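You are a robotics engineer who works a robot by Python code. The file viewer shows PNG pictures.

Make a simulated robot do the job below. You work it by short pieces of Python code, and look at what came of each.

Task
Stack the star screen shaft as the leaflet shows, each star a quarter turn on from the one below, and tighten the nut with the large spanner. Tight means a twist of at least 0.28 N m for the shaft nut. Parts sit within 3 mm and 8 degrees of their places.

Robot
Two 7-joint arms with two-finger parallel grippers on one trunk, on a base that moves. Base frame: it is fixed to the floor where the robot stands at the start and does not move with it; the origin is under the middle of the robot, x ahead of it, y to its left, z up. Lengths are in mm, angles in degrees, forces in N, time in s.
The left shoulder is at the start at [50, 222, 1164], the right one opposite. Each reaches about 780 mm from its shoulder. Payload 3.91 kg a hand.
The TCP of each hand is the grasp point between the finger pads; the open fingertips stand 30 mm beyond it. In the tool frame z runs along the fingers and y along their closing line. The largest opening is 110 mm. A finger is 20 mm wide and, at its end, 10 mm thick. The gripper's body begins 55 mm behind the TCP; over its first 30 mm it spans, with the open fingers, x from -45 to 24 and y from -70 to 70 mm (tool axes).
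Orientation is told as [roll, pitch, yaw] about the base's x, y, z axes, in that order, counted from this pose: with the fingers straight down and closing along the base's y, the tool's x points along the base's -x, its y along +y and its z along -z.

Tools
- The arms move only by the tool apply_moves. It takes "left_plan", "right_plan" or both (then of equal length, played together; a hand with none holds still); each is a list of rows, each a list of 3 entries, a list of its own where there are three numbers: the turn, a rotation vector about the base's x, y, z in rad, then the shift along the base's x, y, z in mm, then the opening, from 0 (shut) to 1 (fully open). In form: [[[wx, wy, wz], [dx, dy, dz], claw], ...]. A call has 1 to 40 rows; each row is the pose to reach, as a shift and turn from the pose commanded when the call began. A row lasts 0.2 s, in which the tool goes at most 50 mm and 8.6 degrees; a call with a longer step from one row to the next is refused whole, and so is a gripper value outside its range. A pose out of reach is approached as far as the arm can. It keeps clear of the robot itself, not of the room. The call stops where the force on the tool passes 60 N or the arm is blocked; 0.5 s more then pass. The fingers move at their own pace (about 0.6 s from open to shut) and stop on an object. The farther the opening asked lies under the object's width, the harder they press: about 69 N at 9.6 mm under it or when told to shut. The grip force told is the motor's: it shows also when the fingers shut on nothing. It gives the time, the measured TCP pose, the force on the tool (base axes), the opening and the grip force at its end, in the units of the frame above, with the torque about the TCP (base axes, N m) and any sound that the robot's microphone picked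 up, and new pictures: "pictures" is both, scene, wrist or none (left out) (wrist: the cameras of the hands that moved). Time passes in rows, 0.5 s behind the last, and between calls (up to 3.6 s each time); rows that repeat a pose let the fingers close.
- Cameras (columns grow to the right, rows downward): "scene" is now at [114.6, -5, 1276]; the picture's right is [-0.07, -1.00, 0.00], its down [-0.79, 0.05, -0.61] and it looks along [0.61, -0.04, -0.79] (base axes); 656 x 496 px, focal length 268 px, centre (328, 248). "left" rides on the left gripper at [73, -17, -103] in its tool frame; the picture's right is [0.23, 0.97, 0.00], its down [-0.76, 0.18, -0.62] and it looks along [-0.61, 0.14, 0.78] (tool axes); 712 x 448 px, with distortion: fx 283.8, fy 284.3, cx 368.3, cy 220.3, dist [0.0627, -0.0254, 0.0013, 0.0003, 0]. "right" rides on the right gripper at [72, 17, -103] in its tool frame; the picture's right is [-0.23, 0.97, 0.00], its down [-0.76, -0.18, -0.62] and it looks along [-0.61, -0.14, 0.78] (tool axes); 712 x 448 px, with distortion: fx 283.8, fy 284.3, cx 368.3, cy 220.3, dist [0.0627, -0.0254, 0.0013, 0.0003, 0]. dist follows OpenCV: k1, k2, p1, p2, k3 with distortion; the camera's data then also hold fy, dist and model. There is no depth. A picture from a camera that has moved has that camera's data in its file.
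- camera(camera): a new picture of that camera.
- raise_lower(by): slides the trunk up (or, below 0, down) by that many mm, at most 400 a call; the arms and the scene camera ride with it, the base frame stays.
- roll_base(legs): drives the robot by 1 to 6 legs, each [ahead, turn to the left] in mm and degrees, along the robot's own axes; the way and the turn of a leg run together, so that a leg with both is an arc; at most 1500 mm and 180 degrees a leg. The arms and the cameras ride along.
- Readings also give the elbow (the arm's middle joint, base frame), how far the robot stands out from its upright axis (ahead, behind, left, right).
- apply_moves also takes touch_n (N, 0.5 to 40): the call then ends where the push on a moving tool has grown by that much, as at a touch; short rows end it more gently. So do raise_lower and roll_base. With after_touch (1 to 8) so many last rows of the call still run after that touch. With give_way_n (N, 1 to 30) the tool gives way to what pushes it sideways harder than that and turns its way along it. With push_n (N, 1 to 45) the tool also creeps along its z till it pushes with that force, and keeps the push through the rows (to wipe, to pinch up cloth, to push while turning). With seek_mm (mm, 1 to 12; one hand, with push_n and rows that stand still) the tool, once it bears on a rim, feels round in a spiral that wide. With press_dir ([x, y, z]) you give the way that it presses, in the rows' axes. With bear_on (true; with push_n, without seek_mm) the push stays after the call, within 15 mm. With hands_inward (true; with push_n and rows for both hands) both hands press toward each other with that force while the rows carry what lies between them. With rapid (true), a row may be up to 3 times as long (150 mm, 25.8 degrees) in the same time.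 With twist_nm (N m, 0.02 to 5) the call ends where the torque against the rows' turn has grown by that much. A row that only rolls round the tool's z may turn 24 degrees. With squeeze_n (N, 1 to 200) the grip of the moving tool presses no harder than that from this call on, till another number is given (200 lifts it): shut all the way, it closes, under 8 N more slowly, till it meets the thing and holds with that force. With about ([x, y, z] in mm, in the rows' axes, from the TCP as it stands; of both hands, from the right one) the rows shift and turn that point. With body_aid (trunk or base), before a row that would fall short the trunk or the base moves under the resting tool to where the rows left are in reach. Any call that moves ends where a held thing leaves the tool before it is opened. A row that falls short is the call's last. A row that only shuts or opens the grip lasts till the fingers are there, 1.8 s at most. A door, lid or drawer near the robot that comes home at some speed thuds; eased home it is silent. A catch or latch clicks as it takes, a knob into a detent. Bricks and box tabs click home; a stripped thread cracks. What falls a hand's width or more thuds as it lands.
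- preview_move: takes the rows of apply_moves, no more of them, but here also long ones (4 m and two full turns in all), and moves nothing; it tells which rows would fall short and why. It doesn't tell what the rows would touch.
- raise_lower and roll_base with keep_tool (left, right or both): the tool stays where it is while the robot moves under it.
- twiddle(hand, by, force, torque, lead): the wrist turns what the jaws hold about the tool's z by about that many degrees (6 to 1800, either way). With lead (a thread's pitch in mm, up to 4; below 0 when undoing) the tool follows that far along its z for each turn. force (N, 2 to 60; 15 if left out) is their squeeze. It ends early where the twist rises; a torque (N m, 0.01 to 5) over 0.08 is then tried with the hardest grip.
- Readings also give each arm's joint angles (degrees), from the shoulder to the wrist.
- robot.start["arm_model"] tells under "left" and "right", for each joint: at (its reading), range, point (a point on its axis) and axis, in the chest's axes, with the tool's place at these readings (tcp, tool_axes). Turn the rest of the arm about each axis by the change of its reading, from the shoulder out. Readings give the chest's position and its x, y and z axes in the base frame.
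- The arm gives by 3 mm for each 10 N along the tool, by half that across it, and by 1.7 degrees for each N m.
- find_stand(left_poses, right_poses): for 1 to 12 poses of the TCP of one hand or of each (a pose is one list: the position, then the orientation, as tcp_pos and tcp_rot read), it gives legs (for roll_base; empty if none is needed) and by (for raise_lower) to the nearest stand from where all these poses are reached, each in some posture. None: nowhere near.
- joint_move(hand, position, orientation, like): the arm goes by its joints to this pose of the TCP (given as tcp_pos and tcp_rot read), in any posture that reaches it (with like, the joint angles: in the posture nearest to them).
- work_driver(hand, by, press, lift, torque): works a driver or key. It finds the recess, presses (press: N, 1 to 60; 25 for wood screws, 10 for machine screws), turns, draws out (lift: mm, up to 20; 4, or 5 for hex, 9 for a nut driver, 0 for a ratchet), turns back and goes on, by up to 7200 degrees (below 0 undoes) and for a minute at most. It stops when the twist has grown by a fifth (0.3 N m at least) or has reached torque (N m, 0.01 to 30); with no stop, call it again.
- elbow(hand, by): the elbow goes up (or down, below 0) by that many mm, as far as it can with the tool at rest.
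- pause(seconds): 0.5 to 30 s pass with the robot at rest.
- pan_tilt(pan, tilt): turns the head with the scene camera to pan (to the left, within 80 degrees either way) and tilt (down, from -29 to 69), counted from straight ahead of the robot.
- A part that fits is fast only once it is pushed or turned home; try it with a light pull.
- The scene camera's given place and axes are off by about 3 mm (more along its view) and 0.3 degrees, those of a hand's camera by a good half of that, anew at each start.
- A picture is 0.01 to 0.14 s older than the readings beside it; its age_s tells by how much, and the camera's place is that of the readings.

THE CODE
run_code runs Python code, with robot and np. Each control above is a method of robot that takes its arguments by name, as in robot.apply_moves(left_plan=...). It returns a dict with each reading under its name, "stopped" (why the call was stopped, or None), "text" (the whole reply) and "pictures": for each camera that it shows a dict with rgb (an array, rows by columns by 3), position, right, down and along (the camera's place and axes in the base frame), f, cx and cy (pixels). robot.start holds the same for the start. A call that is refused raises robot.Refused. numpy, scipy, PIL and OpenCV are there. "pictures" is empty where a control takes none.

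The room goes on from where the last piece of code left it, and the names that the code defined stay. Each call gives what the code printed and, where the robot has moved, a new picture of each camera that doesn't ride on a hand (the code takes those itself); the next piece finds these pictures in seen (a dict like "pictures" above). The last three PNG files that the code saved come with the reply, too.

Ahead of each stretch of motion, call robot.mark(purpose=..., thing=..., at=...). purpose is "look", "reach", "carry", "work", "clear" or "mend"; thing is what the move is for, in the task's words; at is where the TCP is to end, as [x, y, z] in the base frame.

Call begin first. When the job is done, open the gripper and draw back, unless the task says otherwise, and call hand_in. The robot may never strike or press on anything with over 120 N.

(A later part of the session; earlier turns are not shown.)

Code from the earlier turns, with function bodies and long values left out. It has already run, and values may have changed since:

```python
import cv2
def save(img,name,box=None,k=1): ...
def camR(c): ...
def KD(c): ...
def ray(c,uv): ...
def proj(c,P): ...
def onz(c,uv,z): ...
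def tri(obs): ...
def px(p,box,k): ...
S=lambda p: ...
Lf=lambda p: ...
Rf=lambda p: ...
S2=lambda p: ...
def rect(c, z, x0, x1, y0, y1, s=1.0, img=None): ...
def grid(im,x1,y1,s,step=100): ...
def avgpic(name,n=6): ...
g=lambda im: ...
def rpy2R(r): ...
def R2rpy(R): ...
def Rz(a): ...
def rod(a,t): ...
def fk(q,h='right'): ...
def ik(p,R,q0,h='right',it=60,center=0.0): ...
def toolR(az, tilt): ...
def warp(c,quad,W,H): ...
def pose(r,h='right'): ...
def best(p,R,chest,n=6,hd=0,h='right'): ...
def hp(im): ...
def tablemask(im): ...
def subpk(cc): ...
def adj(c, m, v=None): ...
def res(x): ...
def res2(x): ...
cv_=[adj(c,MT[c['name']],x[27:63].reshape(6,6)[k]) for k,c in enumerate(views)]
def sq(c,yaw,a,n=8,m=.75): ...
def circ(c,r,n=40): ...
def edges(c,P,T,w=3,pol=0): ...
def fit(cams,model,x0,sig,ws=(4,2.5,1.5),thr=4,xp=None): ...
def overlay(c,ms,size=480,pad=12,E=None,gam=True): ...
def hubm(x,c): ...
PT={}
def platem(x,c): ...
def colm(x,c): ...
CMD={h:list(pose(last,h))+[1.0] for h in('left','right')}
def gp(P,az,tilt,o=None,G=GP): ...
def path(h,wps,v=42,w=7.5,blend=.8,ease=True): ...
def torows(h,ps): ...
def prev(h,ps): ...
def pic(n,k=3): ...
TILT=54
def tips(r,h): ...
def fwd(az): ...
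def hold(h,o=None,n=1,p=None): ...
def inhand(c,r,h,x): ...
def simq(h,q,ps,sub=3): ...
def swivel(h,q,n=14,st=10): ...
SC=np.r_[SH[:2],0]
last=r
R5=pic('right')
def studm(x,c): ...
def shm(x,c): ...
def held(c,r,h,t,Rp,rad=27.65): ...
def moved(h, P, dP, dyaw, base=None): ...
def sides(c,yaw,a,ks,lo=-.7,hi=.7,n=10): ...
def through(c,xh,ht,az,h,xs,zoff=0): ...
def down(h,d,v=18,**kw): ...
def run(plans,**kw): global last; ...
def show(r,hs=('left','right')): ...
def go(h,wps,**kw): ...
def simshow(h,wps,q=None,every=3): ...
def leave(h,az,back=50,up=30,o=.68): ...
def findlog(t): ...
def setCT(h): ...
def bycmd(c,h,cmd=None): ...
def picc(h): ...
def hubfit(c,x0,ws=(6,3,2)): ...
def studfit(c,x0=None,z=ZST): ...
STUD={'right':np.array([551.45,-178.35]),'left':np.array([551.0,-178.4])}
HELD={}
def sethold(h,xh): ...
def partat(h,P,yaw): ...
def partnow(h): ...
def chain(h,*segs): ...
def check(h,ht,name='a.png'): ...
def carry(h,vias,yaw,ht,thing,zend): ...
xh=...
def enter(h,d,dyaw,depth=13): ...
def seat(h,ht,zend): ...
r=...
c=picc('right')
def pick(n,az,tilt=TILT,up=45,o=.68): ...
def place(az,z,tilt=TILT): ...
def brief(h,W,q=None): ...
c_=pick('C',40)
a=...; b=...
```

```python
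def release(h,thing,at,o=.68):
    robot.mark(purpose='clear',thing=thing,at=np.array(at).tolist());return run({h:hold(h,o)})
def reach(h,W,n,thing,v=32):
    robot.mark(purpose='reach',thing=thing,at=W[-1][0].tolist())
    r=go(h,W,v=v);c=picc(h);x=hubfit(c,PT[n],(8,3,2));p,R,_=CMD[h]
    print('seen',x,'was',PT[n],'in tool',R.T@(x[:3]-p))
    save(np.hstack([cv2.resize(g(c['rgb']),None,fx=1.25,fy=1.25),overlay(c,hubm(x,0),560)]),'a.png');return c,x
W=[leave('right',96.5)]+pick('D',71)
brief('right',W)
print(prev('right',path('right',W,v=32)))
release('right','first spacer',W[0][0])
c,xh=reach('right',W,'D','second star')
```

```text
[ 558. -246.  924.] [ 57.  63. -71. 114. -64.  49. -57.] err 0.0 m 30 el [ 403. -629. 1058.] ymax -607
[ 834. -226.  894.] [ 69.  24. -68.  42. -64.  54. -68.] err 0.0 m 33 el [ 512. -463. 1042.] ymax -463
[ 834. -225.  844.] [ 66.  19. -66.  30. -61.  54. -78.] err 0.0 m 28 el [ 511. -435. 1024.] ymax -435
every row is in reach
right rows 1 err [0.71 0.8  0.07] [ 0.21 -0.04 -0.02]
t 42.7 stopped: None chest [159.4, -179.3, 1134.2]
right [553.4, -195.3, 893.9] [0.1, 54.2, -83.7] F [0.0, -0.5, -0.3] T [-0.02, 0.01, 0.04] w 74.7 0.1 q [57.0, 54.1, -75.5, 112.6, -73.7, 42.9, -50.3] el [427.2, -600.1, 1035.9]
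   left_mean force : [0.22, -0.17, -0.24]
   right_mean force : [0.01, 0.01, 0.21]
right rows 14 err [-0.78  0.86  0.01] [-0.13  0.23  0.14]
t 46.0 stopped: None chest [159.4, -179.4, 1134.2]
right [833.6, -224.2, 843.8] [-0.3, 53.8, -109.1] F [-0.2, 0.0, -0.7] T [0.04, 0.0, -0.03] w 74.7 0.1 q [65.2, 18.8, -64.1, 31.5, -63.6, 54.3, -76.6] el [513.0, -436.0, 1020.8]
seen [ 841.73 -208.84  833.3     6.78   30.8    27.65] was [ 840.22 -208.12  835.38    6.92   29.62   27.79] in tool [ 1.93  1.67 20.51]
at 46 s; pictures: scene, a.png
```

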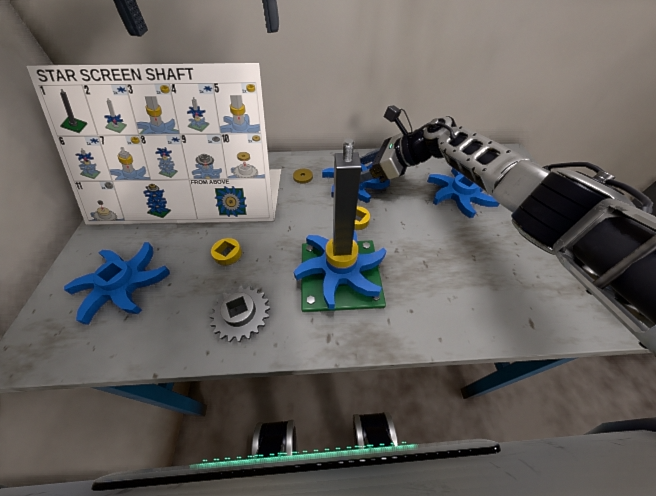

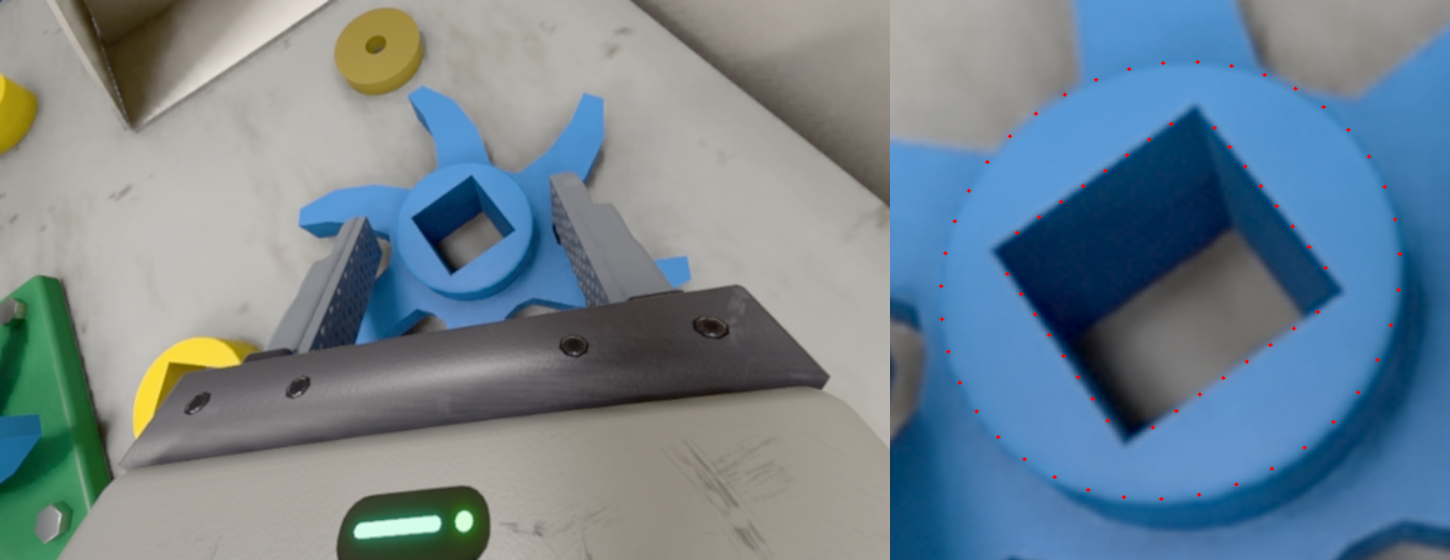

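```python
RD=c
def grab(h,x0):
    r=run({h:hold(h,0)});c=picc(h);x=hubfit(c,x0);sethold(h,x);print('held',x,HELD[h][0]);return x
xh=grab('right',xh)
robot.mark(purpose='carry',thing='second star',at=partat('right',[*STUD['right'],921],6.6)[0].tolist())
r=go('right',[partat('right',xh[:3]+[0,0,50],xh[3]),partat('right',[790,-200,1130],6.6)],v=38)
RN=picc('right');save(g(RN['rgb']),'b.png',k=2)
c,xh,xs_=carry('right',[],6.6,36,'second star',885)
```

```text
right rows 1 err [-0.48  0.36  0.01] [-0.19  0.07 -0.  ]
t 46.9 stopped: None chest [159.4, -179.4, 1134.2]
right [833.9, -224.7, 843.8] [0.0, 53.8, -109.0] F [1.0, 0.0, -0.4] T [-0.19, -0.04, 0.04] w 54.5 69.1 q [65.2, 18.9, -64.1, 31.6, -63.6, 54.2, -76.6] el [514.0, -436.0, 1022.4]
   left_mean force : [0.08, -0.11, -0.14]
   right_mean force : [0.01, -0.2, -0.14]
held [ 840.51 -208.21  833.5     6.81   30.8    27.68] [ 2.21  0.31 20.56]
right rows 9 err [-0.91  0.73  1.11] [-0.26  0.15  0.29]
t 49.2 stopped: None chest [159.6, -179.4, 1134.3]
right [782.9, -216.1, 1141.4] [-0.1, 53.7, -109.0] F [-0.4, 0.3, -2.5] T [0.01, 0.04, 0.01] w 54.5 69.1 q [92.4, 34.9, -69.2, 66.8, -68.6, 65.2, -33.6] el [510.3, -513.0, 1152.0]
right rows 11 err [-1.06  0.18  1.11] [0.25 0.1  0.15]
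t 51.8 stopped: None chest [159.4, -179.4, 1134.5]
right [544.2, -195.0, 1109.4] [-0.3, 54.2, -109.3] F [-0.7, -0.1, -2.3] T [-0.03, 0.04, 0.01] w 54.5 68.9 q [94.3, 59.5, -74.6, 132.0, -87.1, 49.5, 14.3] el [437.5, -618.1, 1152.9]
hub [ 551.44 -178.41 1098.1     6.44   30.8    27.66] stud [ 551.9  -178.76 1082.67    5.04] offset [ 0.46 -0.35]
at 52 s; pictures: scene, b.png, a.png
```

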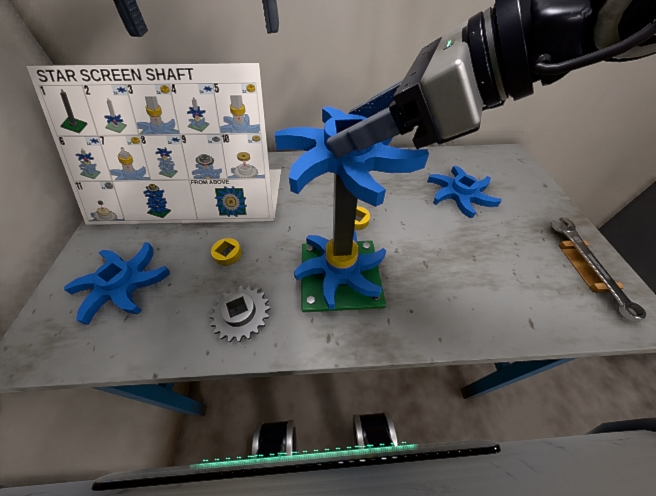

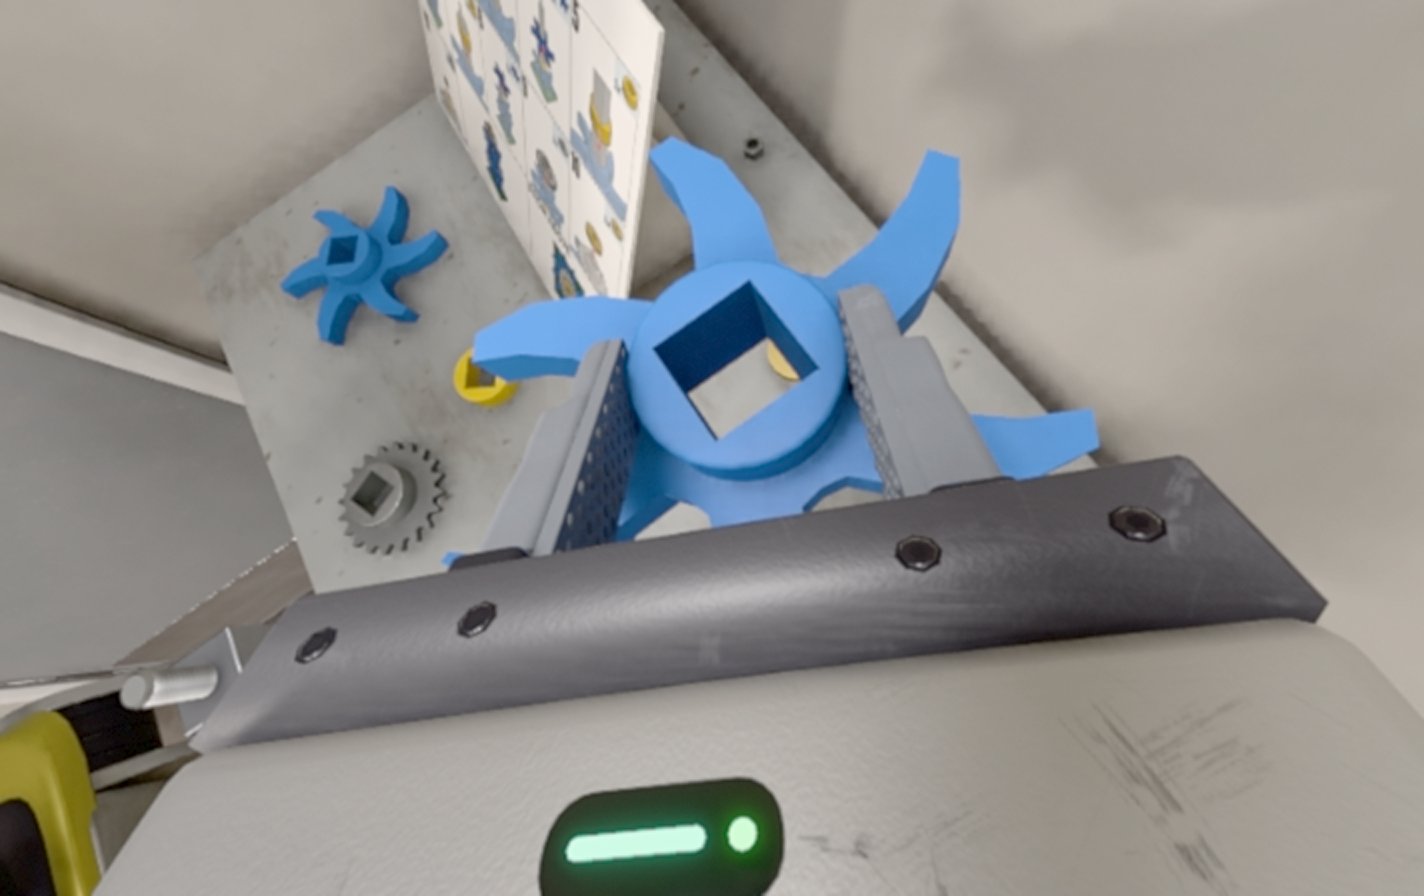

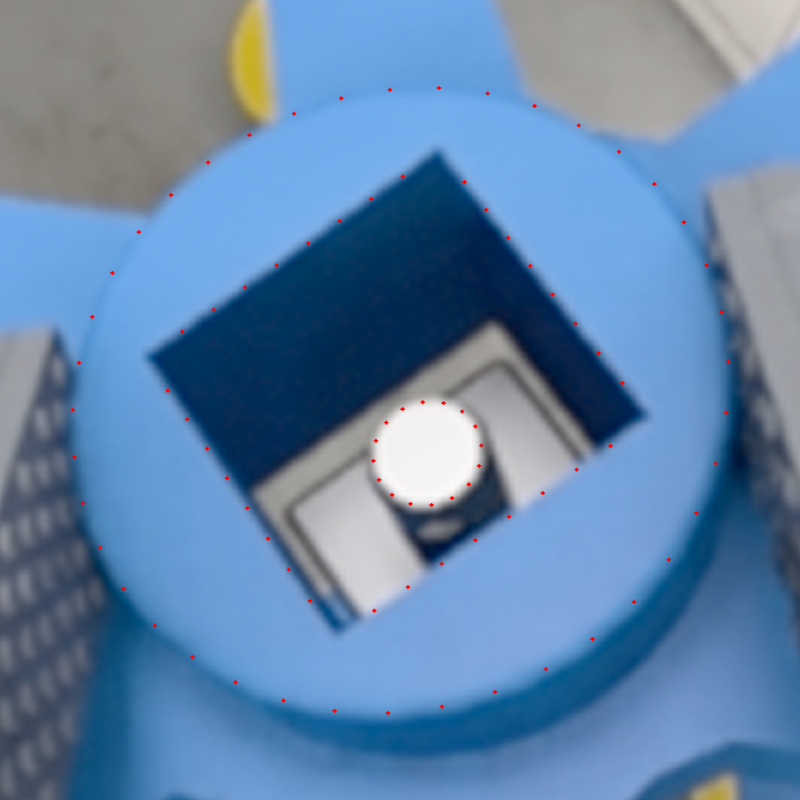

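```python
print(prev('right',path('right',[[CMD['right'][0]-[0,0,182],CMD['right'][1],0]],v=15)))
r=enter('right',(.45,-.25),.15)
if not r['stopped']: r=seat('right',36,885)
c=picc('right');save(g(c['rgb']),'a.png',k=1.5)
```

```text
every row is in reach
right rows 2 err [-0.46  0.15  0.71] [0.23 0.05 0.02]
t 52.8 stopped: None chest [159.7, -179.4, 1134.5]
right [545.3, -195.3, 1096.0] [-0.2, 54.2, -109.2] F [1.1, 0.3, -1.6] T [0.0, -0.07, -0.03] w 54.5 69.7 q [92.6, 59.8, -75.6, 132.8, -89.5, 48.2, 14.6] el [437.1, -617.5, 1146.5]
right rows 10 err [-0.96 -1.15  0.1 ] [0.15 0.13 0.  ]
t 55.3 stopped: None chest [159.5, -179.4, 1134.6]
right [544.8, -196.6, 935.3] [-0.3, 54.1, -109.3] F [1.2, -0.1, -1.1] T [-0.03, 0.04, 0.0] w 54.5 68.4 q [70.1, 60.3, -88.8, 131.6, -121.6, 31.4, 16.7] el [423.6, -621.8, 1080.9]
right rows 4 err [-0.06  0.45  4.2 ] [ 0.21 -0.01 -0.16]
  cmd set on the line, off 1.1 [ 545.76 -195.45  930.4 ]
t 56.7 stopped: stopped in row 4 (right hand): the force on the tool changed by as much as was asked; the commanded pose now lies on the row's line, as far along as the tool got chest [159.4, -179.4, 1134.6]
right [545.7, -195.0, 930.4] [-0.1, 54.2, -109.3] F [0.0, 0.3, 0.8] T [-0.03, 0.02, 0.0] w 54.5 68.7 q [69.4, 60.1, -88.8, 131.3, -122.2, 31.1, 16.6] el [427.2, -619.1, 1076.3]
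bottom of the part at 884.2
at 57 s; pictures: scene, a.png
```

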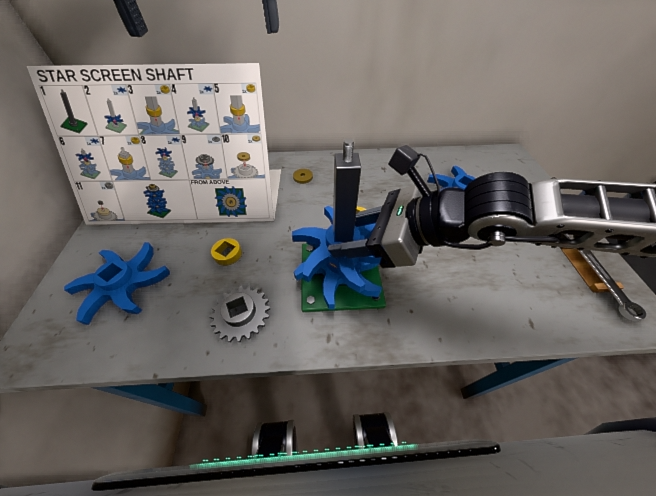

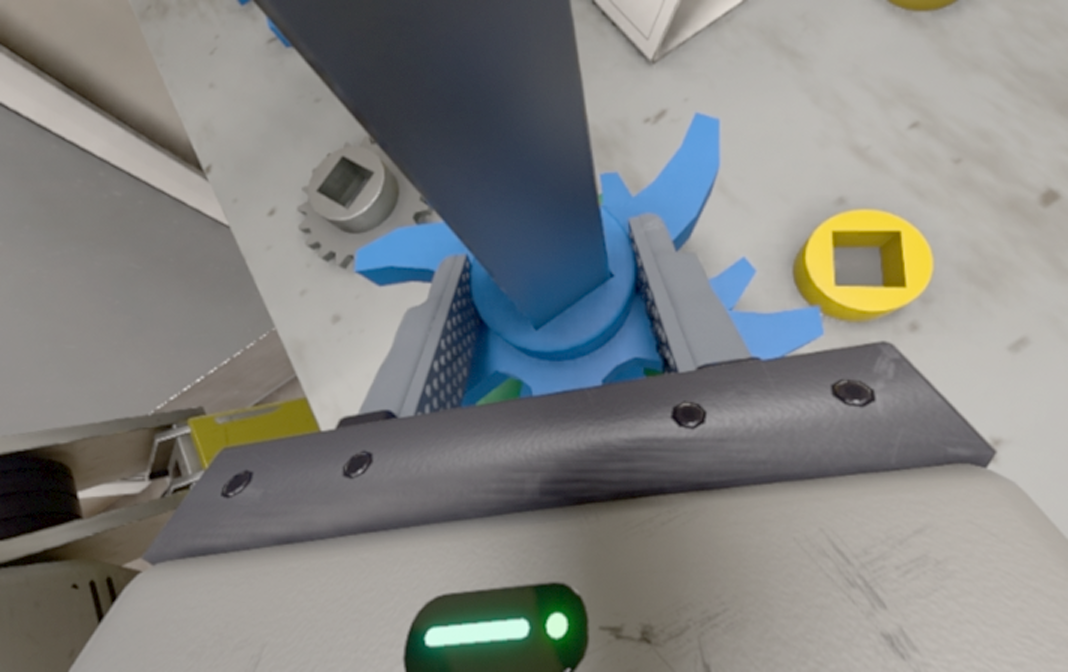

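```python
a=pick('s3',86,up=125,o=.63);a[0][0]+=[8,-5,0]
W=[leave('right',71,back=48,up=30)]+a
brief('right',W+a[:1]+place(125.4,935))
print(prev('right',path('right',W,v=30)))
release('right','second star',W[0][0])
c,xh=reach('right',W,'s3','second spacer',v=30)
```

```text
[ 530. -241.  960.] [  75.   72.  -90.  137. -107.   30.    4.] err 0.0 m 7 el [ 379. -654. 1107.] ymax -628
[ 703. -236.  959.] [ 76.  48. -81.  85. -55.  51. -60.] err 0.0 m 11 el [ 470. -573. 1087.] ymax -573
[ 695. -230.  828.] [ 61.  42. -82.  75. -53.  44. -75.] err 0.0 m 60 el [ 466. -551. 1026.] ymax -551
[ 703. -236.  959.] [ 76.  48. -82.  85. -54.  51. -60.] err 0.0 m 59 el [ 470. -573. 1087.] ymax -555
[ 562. -194. 1139.] [ 93.  41. -73.  92. -39.  83. -60.] err 0.0 m 32 el [ 495. -542. 1154.] ymax -542
[ 562. -194.  949.] [ 74.  44. -81.  95. -50.  71. -78.] err 0.0 m 33 el [ 482. -553. 1073.] ymax -546
[ 591. -235.  979.] [ 77.  46. -79.  89. -46.  80. -81.] err 0.0 m 35 el [ 477. -565. 1088.] ymax -557
every row is in reach
right rows 1 err [-0.06  0.55  0.1 ] [ 0.21 -0.01 -0.16]
t 57.2 stopped: None chest [159.4, -179.4, 1134.6]
right [545.7, -194.9, 930.5] [-0.1, 54.2, -109.3] F [-0.2, -0.1, 0.4] T [0.02, -0.02, -0.02] w 75.1 0.0 q [69.4, 60.1, -88.8, 131.3, -122.2, 31.2, 16.6] el [427.2, -619.1, 1076.3]
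   left_mean force : [-0.13, -0.28, -0.01]
   right_mean force : [0.13, 0.13, 0.14]
right rows 14 err [ 0.34  1.67 -0.12] [ 0.01  0.18 -0.06]
t 60.4 stopped: None chest [159.5, -179.4, 1134.6]
right [695.6, -228.0, 827.8] [-0.3, 54.0, -94.3] F [-0.8, 0.4, 0.4] T [0.01, -0.02, -0.02] w 68.7 0.0 q [59.5, 42.1, -78.7, 75.5, -56.0, 45.3, -73.6] el [465.5, -548.4, 1020.7]
seen [ 696.75 -213.23  818.56   57.42   30.79   27.71] was [ 696.51 -211.8   819.51   57.19   30.19   27.75] in tool [ 2.13  0.34 18.85]
at 60 s; pictures: scene, a.png
```

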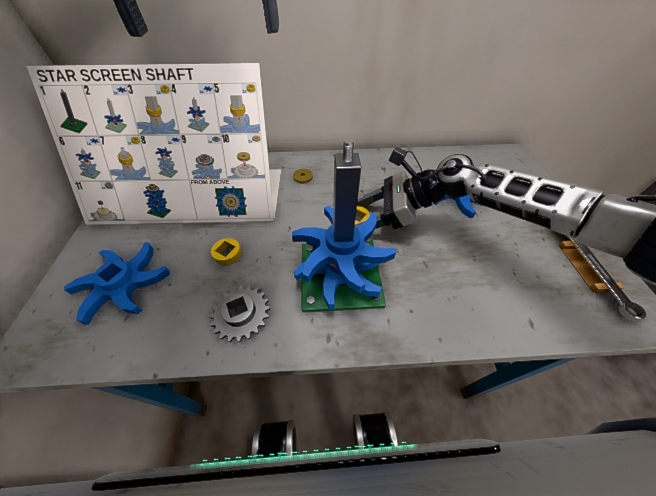

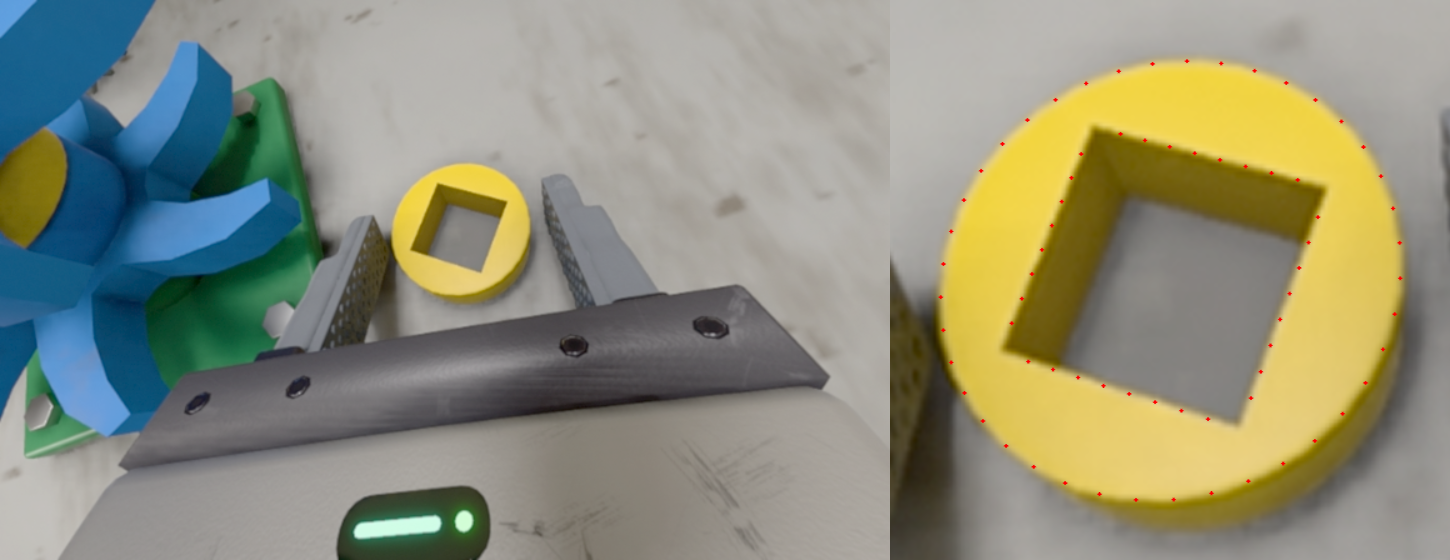

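```python
xh=grab('right',xh)
c,xh,xs_=carry('right',[partat('right',xh[:3]+[8,-5,130],xh[3]),partat('right',[615,-200,1118],88)],96.6,20,'second spacer',921)
```

```text
right rows 1 err [-0.06  0.37  1.98] [ 0.01  0.12 -0.04]
t 61.3 stopped: None chest [159.4, -179.4, 1134.6]
right [695.2, -229.3, 829.9] [-0.2, 54.0, -94.2] F [0.4, 0.9, -0.4] T [0.0, 0.03, 0.01] w 53.4 68.1 q [59.5, 42.2, -78.7, 75.5, -56.0, 45.3, -73.7] el [465.5, -548.4, 1020.7]
   left_mean force : [-0.09, 0.18, -0.11]
   right_mean force : [0.07, -0.04, 0.11]
held [ 696.87 -212.62  818.38   57.45   30.79   27.7 ] [ 2.34  0.41 19.46]
right rows 15 err [-0.87 -0.61  0.66] [-0.18 -0.27 -0.32]
t 64.7 stopped: None chest [159.5, -179.4, 1134.1]
right [560.1, -193.2, 1092.2] [0.2, 53.7, -55.0] F [-0.1, 0.0, -0.2] T [0.01, -0.02, -0.01] w 53.4 68.7 q [86.4, 42.6, -71.9, 95.8, -43.4, 80.3, -62.2] el [491.1, -550.0, 1126.2]
hub [ 551.52 -178.39 1082.29   96.67   30.79   27.73] stud [ 551.9  -178.25 1082.67    4.95] offset [0.38 0.14]
at 65 s; pictures: scene, a.png
```

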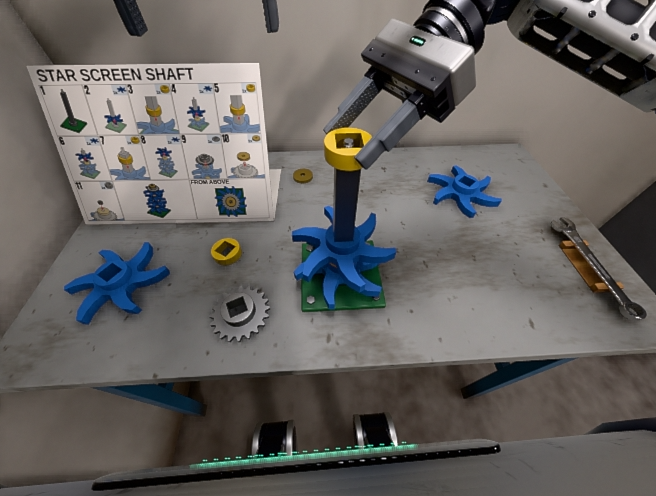

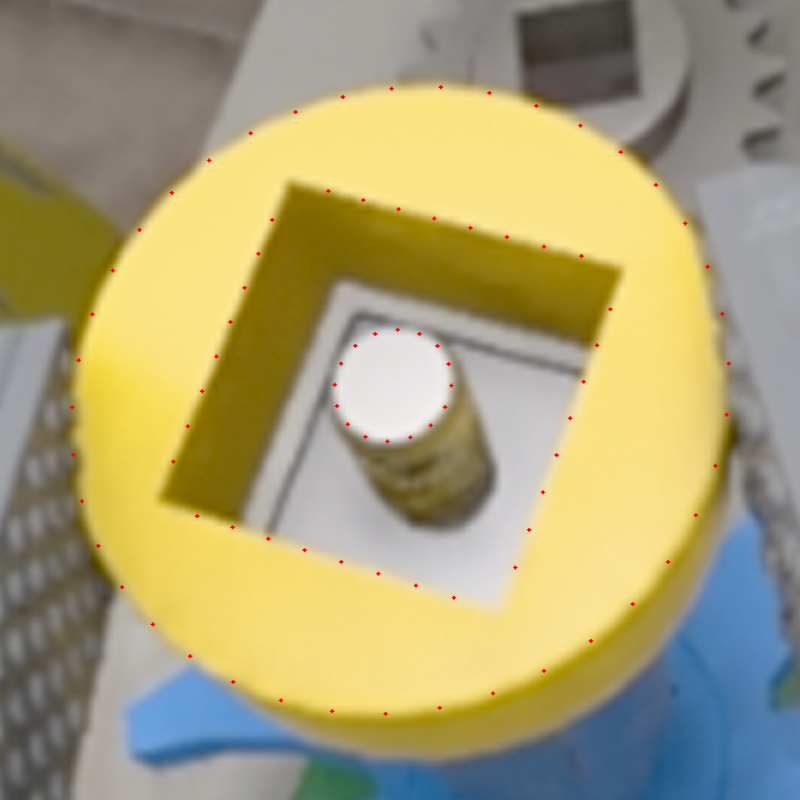

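```python
r=enter('right',(.35,.2),0)
if not r['stopped']: r=seat('right',20,920.8)
a=pick('C',42)
W=[leave('right',125.3)]+a
brief('right',W+a[:1]+place(92,970))
```

```text
right rows 2 err [-0.72 -0.51  0.36] [-0.05 -0.11 -0.04]
t 65.8 stopped: None chest [159.5, -179.4, 1134.1]
right [560.6, -192.9, 1078.9] [0.1, 53.9, -54.8] F [-0.1, 0.4, 1.2] T [-0.05, 0.0, -0.01] w 53.4 67.8 q [84.9, 42.9, -72.3, 96.1, -44.1, 79.6, -63.4] el [492.3, -548.1, 1123.8]
right rows 8 err [-0.82  0.29  1.04] [-0.08 -0.06  0.05]
t 67.8 stopped: None chest [159.3, -179.7, 1135.3]
right [560.5, -192.1, 955.1] [0.0, 53.9, -54.8] F [-1.0, -1.1, -0.6] T [0.04, 0.06, 0.04] w 53.7 68.9 q [72.0, 43.4, -78.0, 95.6, -51.5, 71.9, -75.3] el [478.8, -552.9, 1068.8]
right rows 4 err [-0.52 -0.41  5.44] [-0.08 -0.06  0.05]
  cmd set on the line, off 0.8 [ 561.32 -192.39  950.53]
t 69.1 stopped: stopped in row 4 (right hand): the force on the tool changed by as much as was asked; the commanded pose now lies on the row's line, as far along as the tool got chest [159.3, -179.7, 1135.3]
right [560.8, -192.8, 950.5] [0.0, 53.9, -54.8] F [-0.6, -0.7, 0.4] T [0.0, 0.06, 0.06] w 53.7 68.9 q [71.5, 43.3, -78.1, 95.3, -51.9, 71.7, -75.8] el [480.2, -552.5, 1064.8]
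bottom of the part at 921.2750000000002
[ 590. -233.  981.] [ 75.  46. -76.  89. -48.  80. -79.] err 0.0 m 35 el [ 476. -564. 1081.] ymax -556
[ 794. -485.  894.] [ 64.  65. -77.  71. -53.  34. -56.] err 0.0 m 36 el [ 403. -634. 1076.] ymax -573
[ 795. -484.  843.] [ 57.  60. -75.  65. -48.  32. -66.] err 0.0 m 63 el [ 410. -621. 1051.] ymax -621
[ 794. -485.  894.] [ 65.  65. -78.  71. -53.  34. -56.] err 0.0 m 65 el [ 403. -634. 1077.] ymax -625
[ 552. -198. 1139.] [ 95.  56. -72. 117. -57.  58. -24.] err 0.0 m 27 el [ 449. -602. 1156.] ymax -602
[ 552. -198.  984.] [ 76.  59. -82. 121. -70.  42. -36.] err 0.0 m 23 el [ 435. -613. 1097.] ymax -605
[ 553. -248. 1014.] [ 77.  68. -77. 121. -60.  49. -44.] err 0.0 m 22 el [ 400. -642. 1111.] ymax -621
at 69 s; pictures: scene
```

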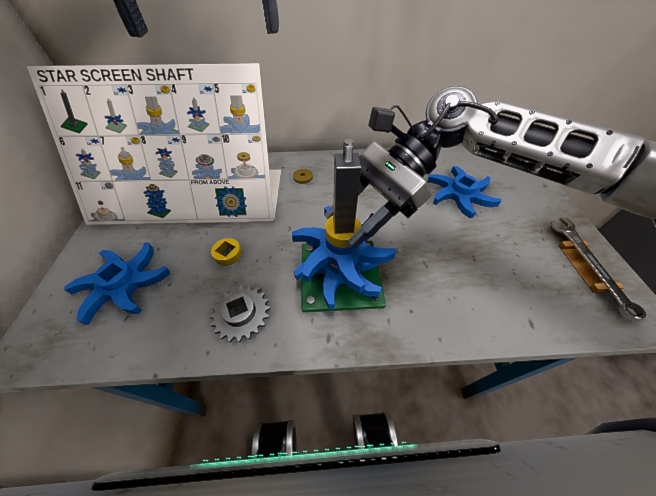

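```python
W=[leave('right',125.3)]+pick('C',46.6)
release('right','second spacer',W[0][0])
c,xh=reach('right',W,'C','third star',v=36)
```

```text
right rows 1 err [2.68 0.59 0.17] [ 0.03 -0.05 -0.14]
t 69.7 stopped: None chest [159.4, -179.7, 1135.3]
right [564.0, -191.8, 950.7] [0.1, 54.0, -54.9] F [0.0, -0.1, 0.2] T [0.02, 0.0, -0.01] w 74.9 0.1 q [71.5, 43.2, -78.0, 95.0, -51.8, 71.8, -75.9] el [482.1, -551.8, 1066.7]
   left_mean force : [-0.2, -0.05, -0.09]
   right_mean force : [-0.22, 0.03, 0.24]
right rows 15 err [-0.15 -0.78  0.38] [ 0.15  0.02 -0.04]
t 73.2 stopped: None chest [159.3, -179.7, 1135.2]
right [795.6, -486.3, 843.8] [-0.2, 54.1, -133.6] F [-0.1, -0.2, 0.6] T [0.02, 0.0, -0.01] w 74.9 0.0 q [56.5, 57.9, -71.2, 59.2, -45.8, 39.3, -72.3] el [416.9, -614.6, 1045.5]
seen [ 807.04 -470.8   834.28   47.06   30.8    27.68] was [ 808.06 -472.5   835.01   46.64   30.37   27.69] in tool [ 3.45 -1.91 20.29]
at 73 s; pictures: scene, a.png
```

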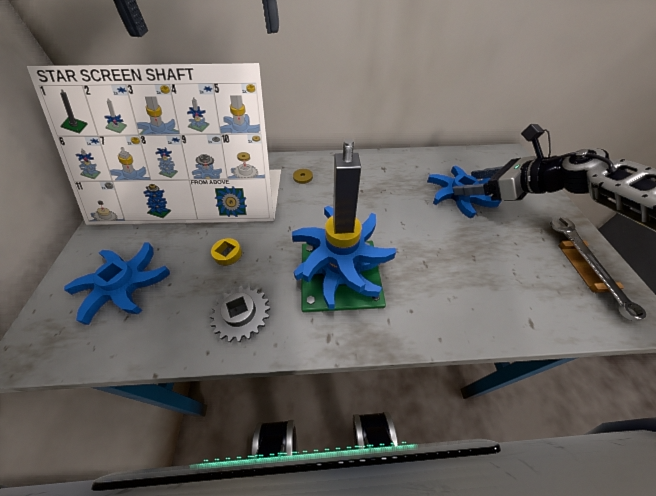

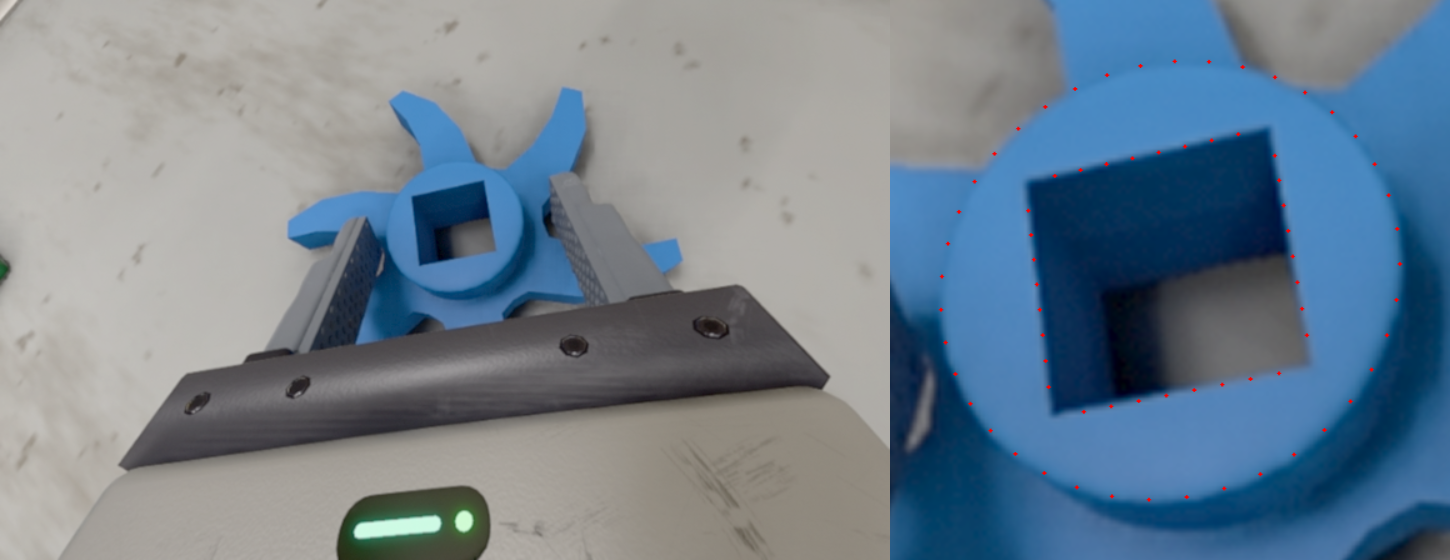

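```python
xh=grab('right',xh)
c,xh,xs_=carry('right',[partat('right',xh[:3]+[0,0,45],xh[3]),partat('right',[645,-285,1128],86)],96.6,36,'third star',941)
```

```text
right rows 1 err [-0.15 -0.38  0.38] [-0.04 -0.04 -0.08]
t 74.1 stopped: None chest [159.4, -179.7, 1135.2]
right [795.6, -485.9, 843.8] [0.1, 54.0, -133.4] F [1.1, 0.4, 0.1] T [-0.12, 0.08, -0.01] w 54.5 69.0 q [56.5, 57.9, -71.1, 59.2, -45.8, 39.4, -72.4] el [417.5, -615.0, 1044.3]
   left_mean force : [-0.2, -0.2, -0.2]
   right_mean force : [-0.26, 0.03, 0.2]
held [ 808.42 -472.49  834.23   46.79   30.8    27.65] [ 3.25  0.25 20.1 ]
right rows 18 err [ 0.47  0.53 -0.49] [ 0.17  0.25 -0.09]
t 78.2 stopped: None chest [160.7, -177.9, 1134.5]
right [553.7, -195.9, 1106.7] [-0.4, 54.2, -84.0] F [-0.2, -0.4, -2.1] T [-0.05, 0.01, 0.0] w 54.5 69.8 q [89.0, 55.2, -72.0, 115.6, -56.4, 57.8, -31.7] el [454.4, -599.3, 1136.0]
hub [ 551.43 -178.22 1097.97   96.38   30.8    27.66] stud [ 550.61 -178.01 1082.67    5.06] offset [-0.82  0.21]
at 78 s; pictures: scene, a.png
```

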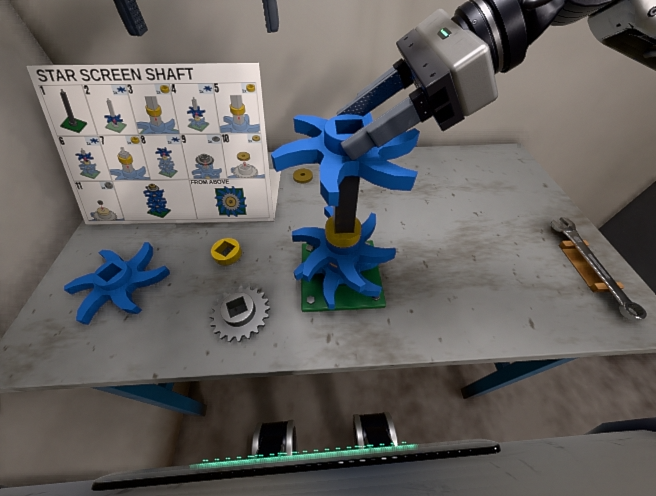

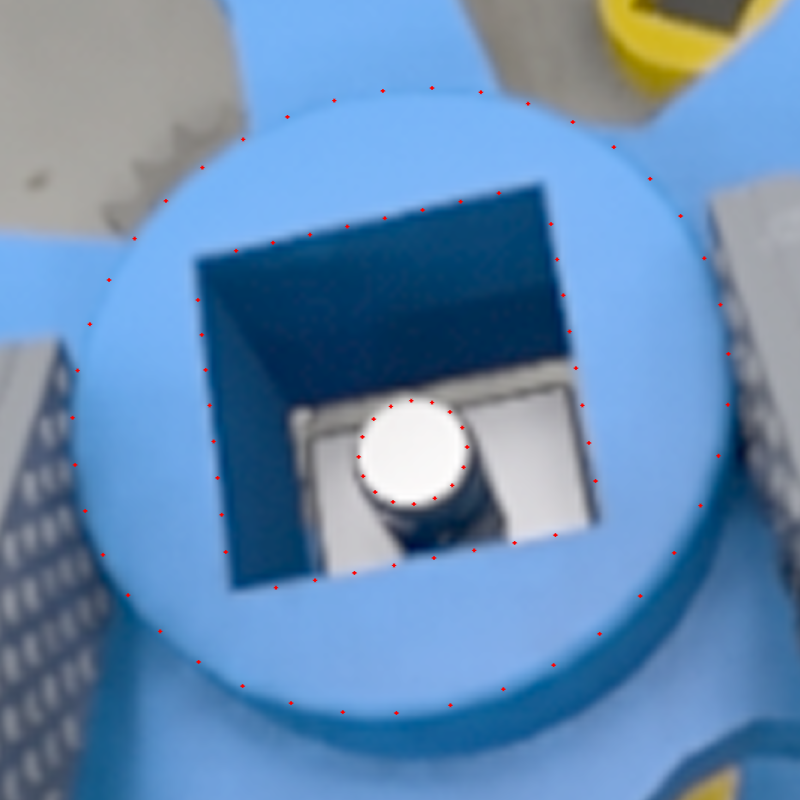

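```python
r=enter('right',(-.75,.3),.2)
if not r['stopped']: r=seat('right',36,940.6)
for azS in(-115,-125):
    b=pick('s1',azS)
    print('left',azS);q=brief('left',[gp([580,60,1060],-135,35)]+b+b[:1]+place(azS+33.3,990))
```

```text
right rows 2 err [ 0.66 -0.77  0.51] [ 0.19  0.14 -0.15]
t 79.3 stopped: None chest [160.7, -177.8, 1134.5]
right [553.2, -196.9, 1094.7] [-0.2, 54.2, -83.7] F [-0.4, -0.7, -1.3] T [-0.02, -0.01, -0.02] w 54.5 68.8 q [87.3, 55.8, -72.5, 116.4, -57.4, 56.6, -32.7] el [449.2, -603.8, 1133.4]
right rows 7 err [ 0.56 -0.27 -1.62] [-0.18 -0.2  -0.15]
t 81.1 stopped: None chest [160.6, -178.4, 1134.3]
right [553.1, -196.4, 988.2] [0.3, 53.8, -83.3] F [0.8, -3.4, -0.1] T [-0.06, 0.04, 0.03] w 54.5 68.8 q [75.8, 56.8, -79.8, 117.7, -65.3, 46.9, -41.6] el [440.8, -606.0, 1096.2]
right rows 4 err [-0.44 -0.57  5.68] [-0.2  -0.02  0.09]
  cmd set on the line, off 1.1 [ 552.54 -196.13  986.52]
t 82.3 stopped: stopped in row 3 (right hand): the force on the tool changed by as much as was asked; the commanded pose now lies on the row's line, as far along as the tool got chest [160.6, -177.9, 1134.2]
right [552.1, -196.7, 986.5] [0.0, 53.8, -83.3] F [-0.8, -0.6, 0.3] T [0.05, 0.06, -0.02] w 54.5 69.3 q [75.3, 56.9, -79.8, 117.7, -65.4, 46.5, -42.1] el [439.6, -609.2, 1092.3]
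bottom of the part at 941.3000000000002
left -115
[ 590.   70. 1080.] [ 108.   37. -103.   68.  -42.  106. -106.] err 0.0 m 9 el [ 395.  241. 1210.] ymax 241
[596.  72. 878.] [  81.   39. -104.   60.  -33.   87. -114.] err 0.0 m 12 el [ 394.  252. 1092.] ymax 258
[595.  71. 828.] [  75.   35. -105.   52.  -34.   86. -120.] err 0.0 m 28 el [ 401.  235. 1064.] ymax 248
[596.  72. 878.] [  81.   39. -104.   60.  -33.   87. -114.] err 0.0 m 28 el [ 394.  252. 1092.] ymax 252
[ 548. -159. 1139.] [ 122.   37. -105.  110.  -37.   37.  -35.] err 0.0 m 31 el [ 372.  237. 1262.] ymax 280
[ 548. -159. 1004.] [ 108.   35. -115.  114.  -47.   21.  -42.] err 0.0 m 29 el [ 400.  236. 1207.] ymax 239
[ 541. -110. 1034.] [ 111.   46. -112.  117.  -44.   31.  -46.] err 0.0 m 27 el [ 359.  276. 1205.] ymax 276
left -125
[ 590.   70. 1080.] [ 108.   37. -103.   68.  -42.  106. -106.] err 0.0 m 9 el [ 395.  241. 1210.] ymax 241
[599.  71. 878.] [  81.   32. -105.   50.  -36.   97. -121.] err 0.0 m 11 el [ 416.  223. 1087.] ymax 247
[598.  69. 828.] [  75.   28. -105.   41.  -37.   96. -127.] err 0.0 m 18 el [ 423.  203. 1058.] ymax 219
[599.  71. 878.] [  81.   32. -105.   50.  -36.   97. -121.] err 0.0 m 18 el [ 416.  223. 1087.] ymax 223
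[ 551. -159. 1139.] [ 116.   35. -101.  103.  -31.   47.  -48.] err 0.0 m 22 el [ 389.  230. 1244.] ymax 262
[ 551. -159. 1004.] [ 102.   35. -108.  107.  -39.   34.  -57.] err 0.0 m 37 el [ 408.  234. 1182.] ymax 235
[ 553. -109. 1034.] [ 104.   43. -106.  108.  -37.   43.  -60.] err 0.0 m 36 el [ 377.  266. 1186.] ymax 266
at 82 s; pictures: scene
```

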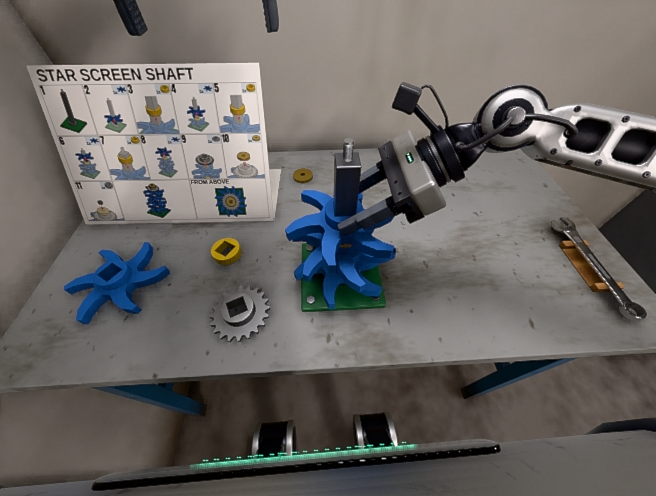

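```python
print('BR',onz(cv_[3],px((636,527),(0,0),2.3),800),onz(cv_[4],px((388,473),(260,0),4),802))
print('BL',onz(cv_[3],px((217,535),(0,0),2.3),800),onz(cv_[4],px((1176,690),(260,0),4),802))
print('TR',tri([(cv_[0],px((708,122),(0,0),2.3)),(cv_[3],px((602,184),(0,0),2.3)),(RN,px((661,28),(0,0),2))]))
print('base back corner',onz(R5,px((618,517),(500,0),7),801),'support foot',onz(R5,px((492,158),(500,0),7),801))
print('nut',onz(RN,px((753,146),(0,0),2),808))
print('back edge',onz(RN,[px(p,(0,0),2) for p in[(700,25),(870,225),(1040,400)]],800))
CH=np.array([160,-178.6,1134.5])
b=pick('s1',-100,45)
W0=[gp([585,60,1050],-115,35)]+b+b[:1]+place(-66.7,990,45)
q=brief('left',W0);sv=CMD['left'];CMD['left']=W0[-1][:2]+[.6]
for azA,tl in((-120,0),(-150,0),(-60,15),(-40,30)):
    a=pick('A',azA,tl);print(azA,tl);brief('left',[gp([530,60,1010],(azA-67)/2,(tl+45)/2)]+a+a[:1]+[gp([540,-40,1125],azA+25,tl)]+place(azA+33.1,1030,tl)[:2],q)
CMD['left']=sv
save(g(RN['rgb']),'a.png',(300,0,480,160),7)
```

```text
BR [[686.7  -25.12 800.  ]] [[683.72 -23.75 802.  ]]
BL [[652.11 400.32 800.  ]] [[647.14 397.19 802.  ]]
TR (array([ 834.2 ,  -12.31, 1064.56]), [[-0.7, -0.6], [0.3, -0.1], [0.2, 2.1]])
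base back corner [[873.28  -8.85 801.  ]] support foot [[866.04  97.72 801.  ]]
nut [[911.43 134.86 808.  ]]
back edge [[ 935.42  306.27  800.  ]
 [ 961.6     4.52  800.  ]
 [ 988.96 -202.17  800.  ]]
[ 591.   72. 1070.] [ 110.   45. -104.   78.  -42.   93.  -89.] err 0.0 m 10 el [ 366.  271. 1205.] ymax 271
[591.  71. 881.] [  86.   50. -108.   80.  -40.   67.  -96.] err 0.0 m 25 el [ 357.  288. 1116.] ymax 289
[590.  70. 830.] [  80.   47. -108.   75.  -40.   64. -102.] err 0.0 m 39 el [ 365.  278. 1091.] ymax 286
[591.  71. 881.] [  86.   50. -108.   80.  -40.   67.  -96.] err 0.0 m 39 el [ 357.  288. 1116.] ymax 288
[ 544. -163. 1142.] [ 134.   32. -111.  114.  -52.   35.   -4.] err 0.0 m 29 el [ 354.  212. 1314.] ymax 296
[ 544. -163. 1007.] [ 132.   21. -134.  121.  -71.    7.    9.] err 0.0 m 13 el [ 387.  169. 1312.] ymax 211
[ 524. -117. 1037.] [ 132.   37. -128.  127.  -67.   19.   -1.] err 0.0 m 15 el [ 349.  239. 1290.] ymax 239
-120 0
[ 531.   69. 1032.] [ 125.   57. -120.  109.  -53.   72.  -59.] err 0.0 m 18 el [ 298.  306. 1228.] ymax 306
[511. 240. 904.] [ 119.   70. -132.  106.  -85.   73.  -96.] err 0.0 m 15 el [ 251.  335. 1178.] ymax 335
[510. 238. 854.] [ 112.   68. -135.  104.  -88.   64.  -95.] err 0.0 m 12 el [ 267.  332. 1168.] ymax 334
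[511. 240. 904.] [ 119.   70. -133.  106.  -85.   73.  -96.] err 0.0 m 13 el [ 251.  335. 1178.] ymax 335
[ 540.  -40. 1149.] [ 136.   26. -110.   96.  -50.   90.  -40.] err 0.0 m 15 el [ 361.  186. 1328.] ymax 333
[ 551. -178. 1149.] [ 134.    2. -107.   78.  -44.   87.  -26.] err 0.0 m 25 el [ 398.   67. 1338.] ymax 173
[ 551. -178. 1054.] [ 128.    2. -113.   88.  -50.   74.  -22.] err 0.0 m 25 el [ 420.   70. 1311.] ymax 71
-150 0
[ 533.   69. 1032.] [ 121.   54. -116.  104.  -52.   79.  -74.] err 0.0 m 18 el [ 317.  298. 1223.] ymax 298
[511. 240. 904.] [ 114.   72. -126.  106.  -87.   75. -126.] err 0.0 m 21 el [ 249.  337. 1168.] ymax 337
[510. 239. 854.] [ 107.   69. -129.  104.  -90.   67. -125.] err 0.0 m 18 el [ 262.  334. 1158.] ymax 336
[511. 240. 904.] [ 114.   72. -126.  106.  -87.   75. -126.] err 0.0 m 19 el [ 249.  337. 1168.] ymax 337
[ 540.  -40. 1149.] [ 132.   27. -105.   96.  -53.   92.  -68.] err 0.0 m 22 el [ 369.  192. 1315.] ymax 335
[ 551. -178. 1149.] [ 131.    3. -103.   78.  -48.   90.  -54.] err 0.0 m 23 el [ 407.   72. 1328.] ymax 178
[ 551. -178. 1054.] [ 125.    3. -109.   88.  -54.   77.  -49.] err 0.0 m 26 el [ 428.   77. 1298.] ymax 78
-60 15
[ 525.   71. 1031.] [ 137.   65. -132.  120.  -60.   56.  -29.] err 0.0 m 15 el [ 249.  324. 1225.] ymax 324
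[508. 245. 903.] [ 130.   77. -145.  105.  -74.   62.  -49.] err 0.0 m 2 el [ 212.  342. 1171.] ymax 342
[509. 244. 853.] [ 121.   74. -147.  102.  -74.   52.  -51.] err 0.0 m 0 el [ 233.  340. 1169.] ymax 342
[508. 245. 903.] [ 130.   77. -145.  105.  -74.   62.  -49.] err 0.0 m 1 el [ 213.  342. 1171.] ymax 342
[ 535.  -36. 1148.] [ 148.   33. -120.  108.  -49.   70.   19.] err 0.0 m 3 el [ 308.  212. 1349.] ymax 342
[ 545. -176. 1148.] [ 146.    7. -115.   94.  -43.   66.   36.] err 0.0 m 23 el [ 351.   89. 1376.] ymax 198
[ 545. -176. 1053.] [ 141.    4. -122.  104.  -51.   50.   43.] err 0.0 m 25 el [ 375.   75. 1359.] ymax 88
-40 30
[ 521.   72. 1029.] [ 143.   72. -139.  127.  -66.   47.  -18.] err 0.0 m 8 el [ 221.  334. 1210.] ymax 334
[502. 247. 901.] [ 136.   94. -147.  111.  -80.   55.  -36.] err 0.0 m 0 el [ 147.  344. 1115.] ymax 346
[503. 246. 850.] [ 123.   88. -147.  107.  -76.   41.  -40.] err 0.0 m 0 el [ 169.  346. 1132.] ymax 346
[502. 247. 901.] [ 129.   93. -141.  111.  -79.   54.  -36.] err 0.0 m 1 el [ 147.  344. 1119.] ymax 346
[ 528.  -37. 1146.] [ 147.   39. -113.  123.  -71.   64.   56.] err 0.0 m 8 el [ 297.  239. 1332.] ymax 346
[ 539. -177. 1146.] [ 146.    9. -108.  106.  -67.   63.   77.] err 0.0 m 23 el [ 347.   98. 1377.] ymax 223
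[ 539. -177. 1051.] [ 141.    3. -117.  115.  -80.   51.   92.] err 0.0 m 25 el [ 373.   73. 1362.] ymax 95
at 82 s; pictures: a.png
```

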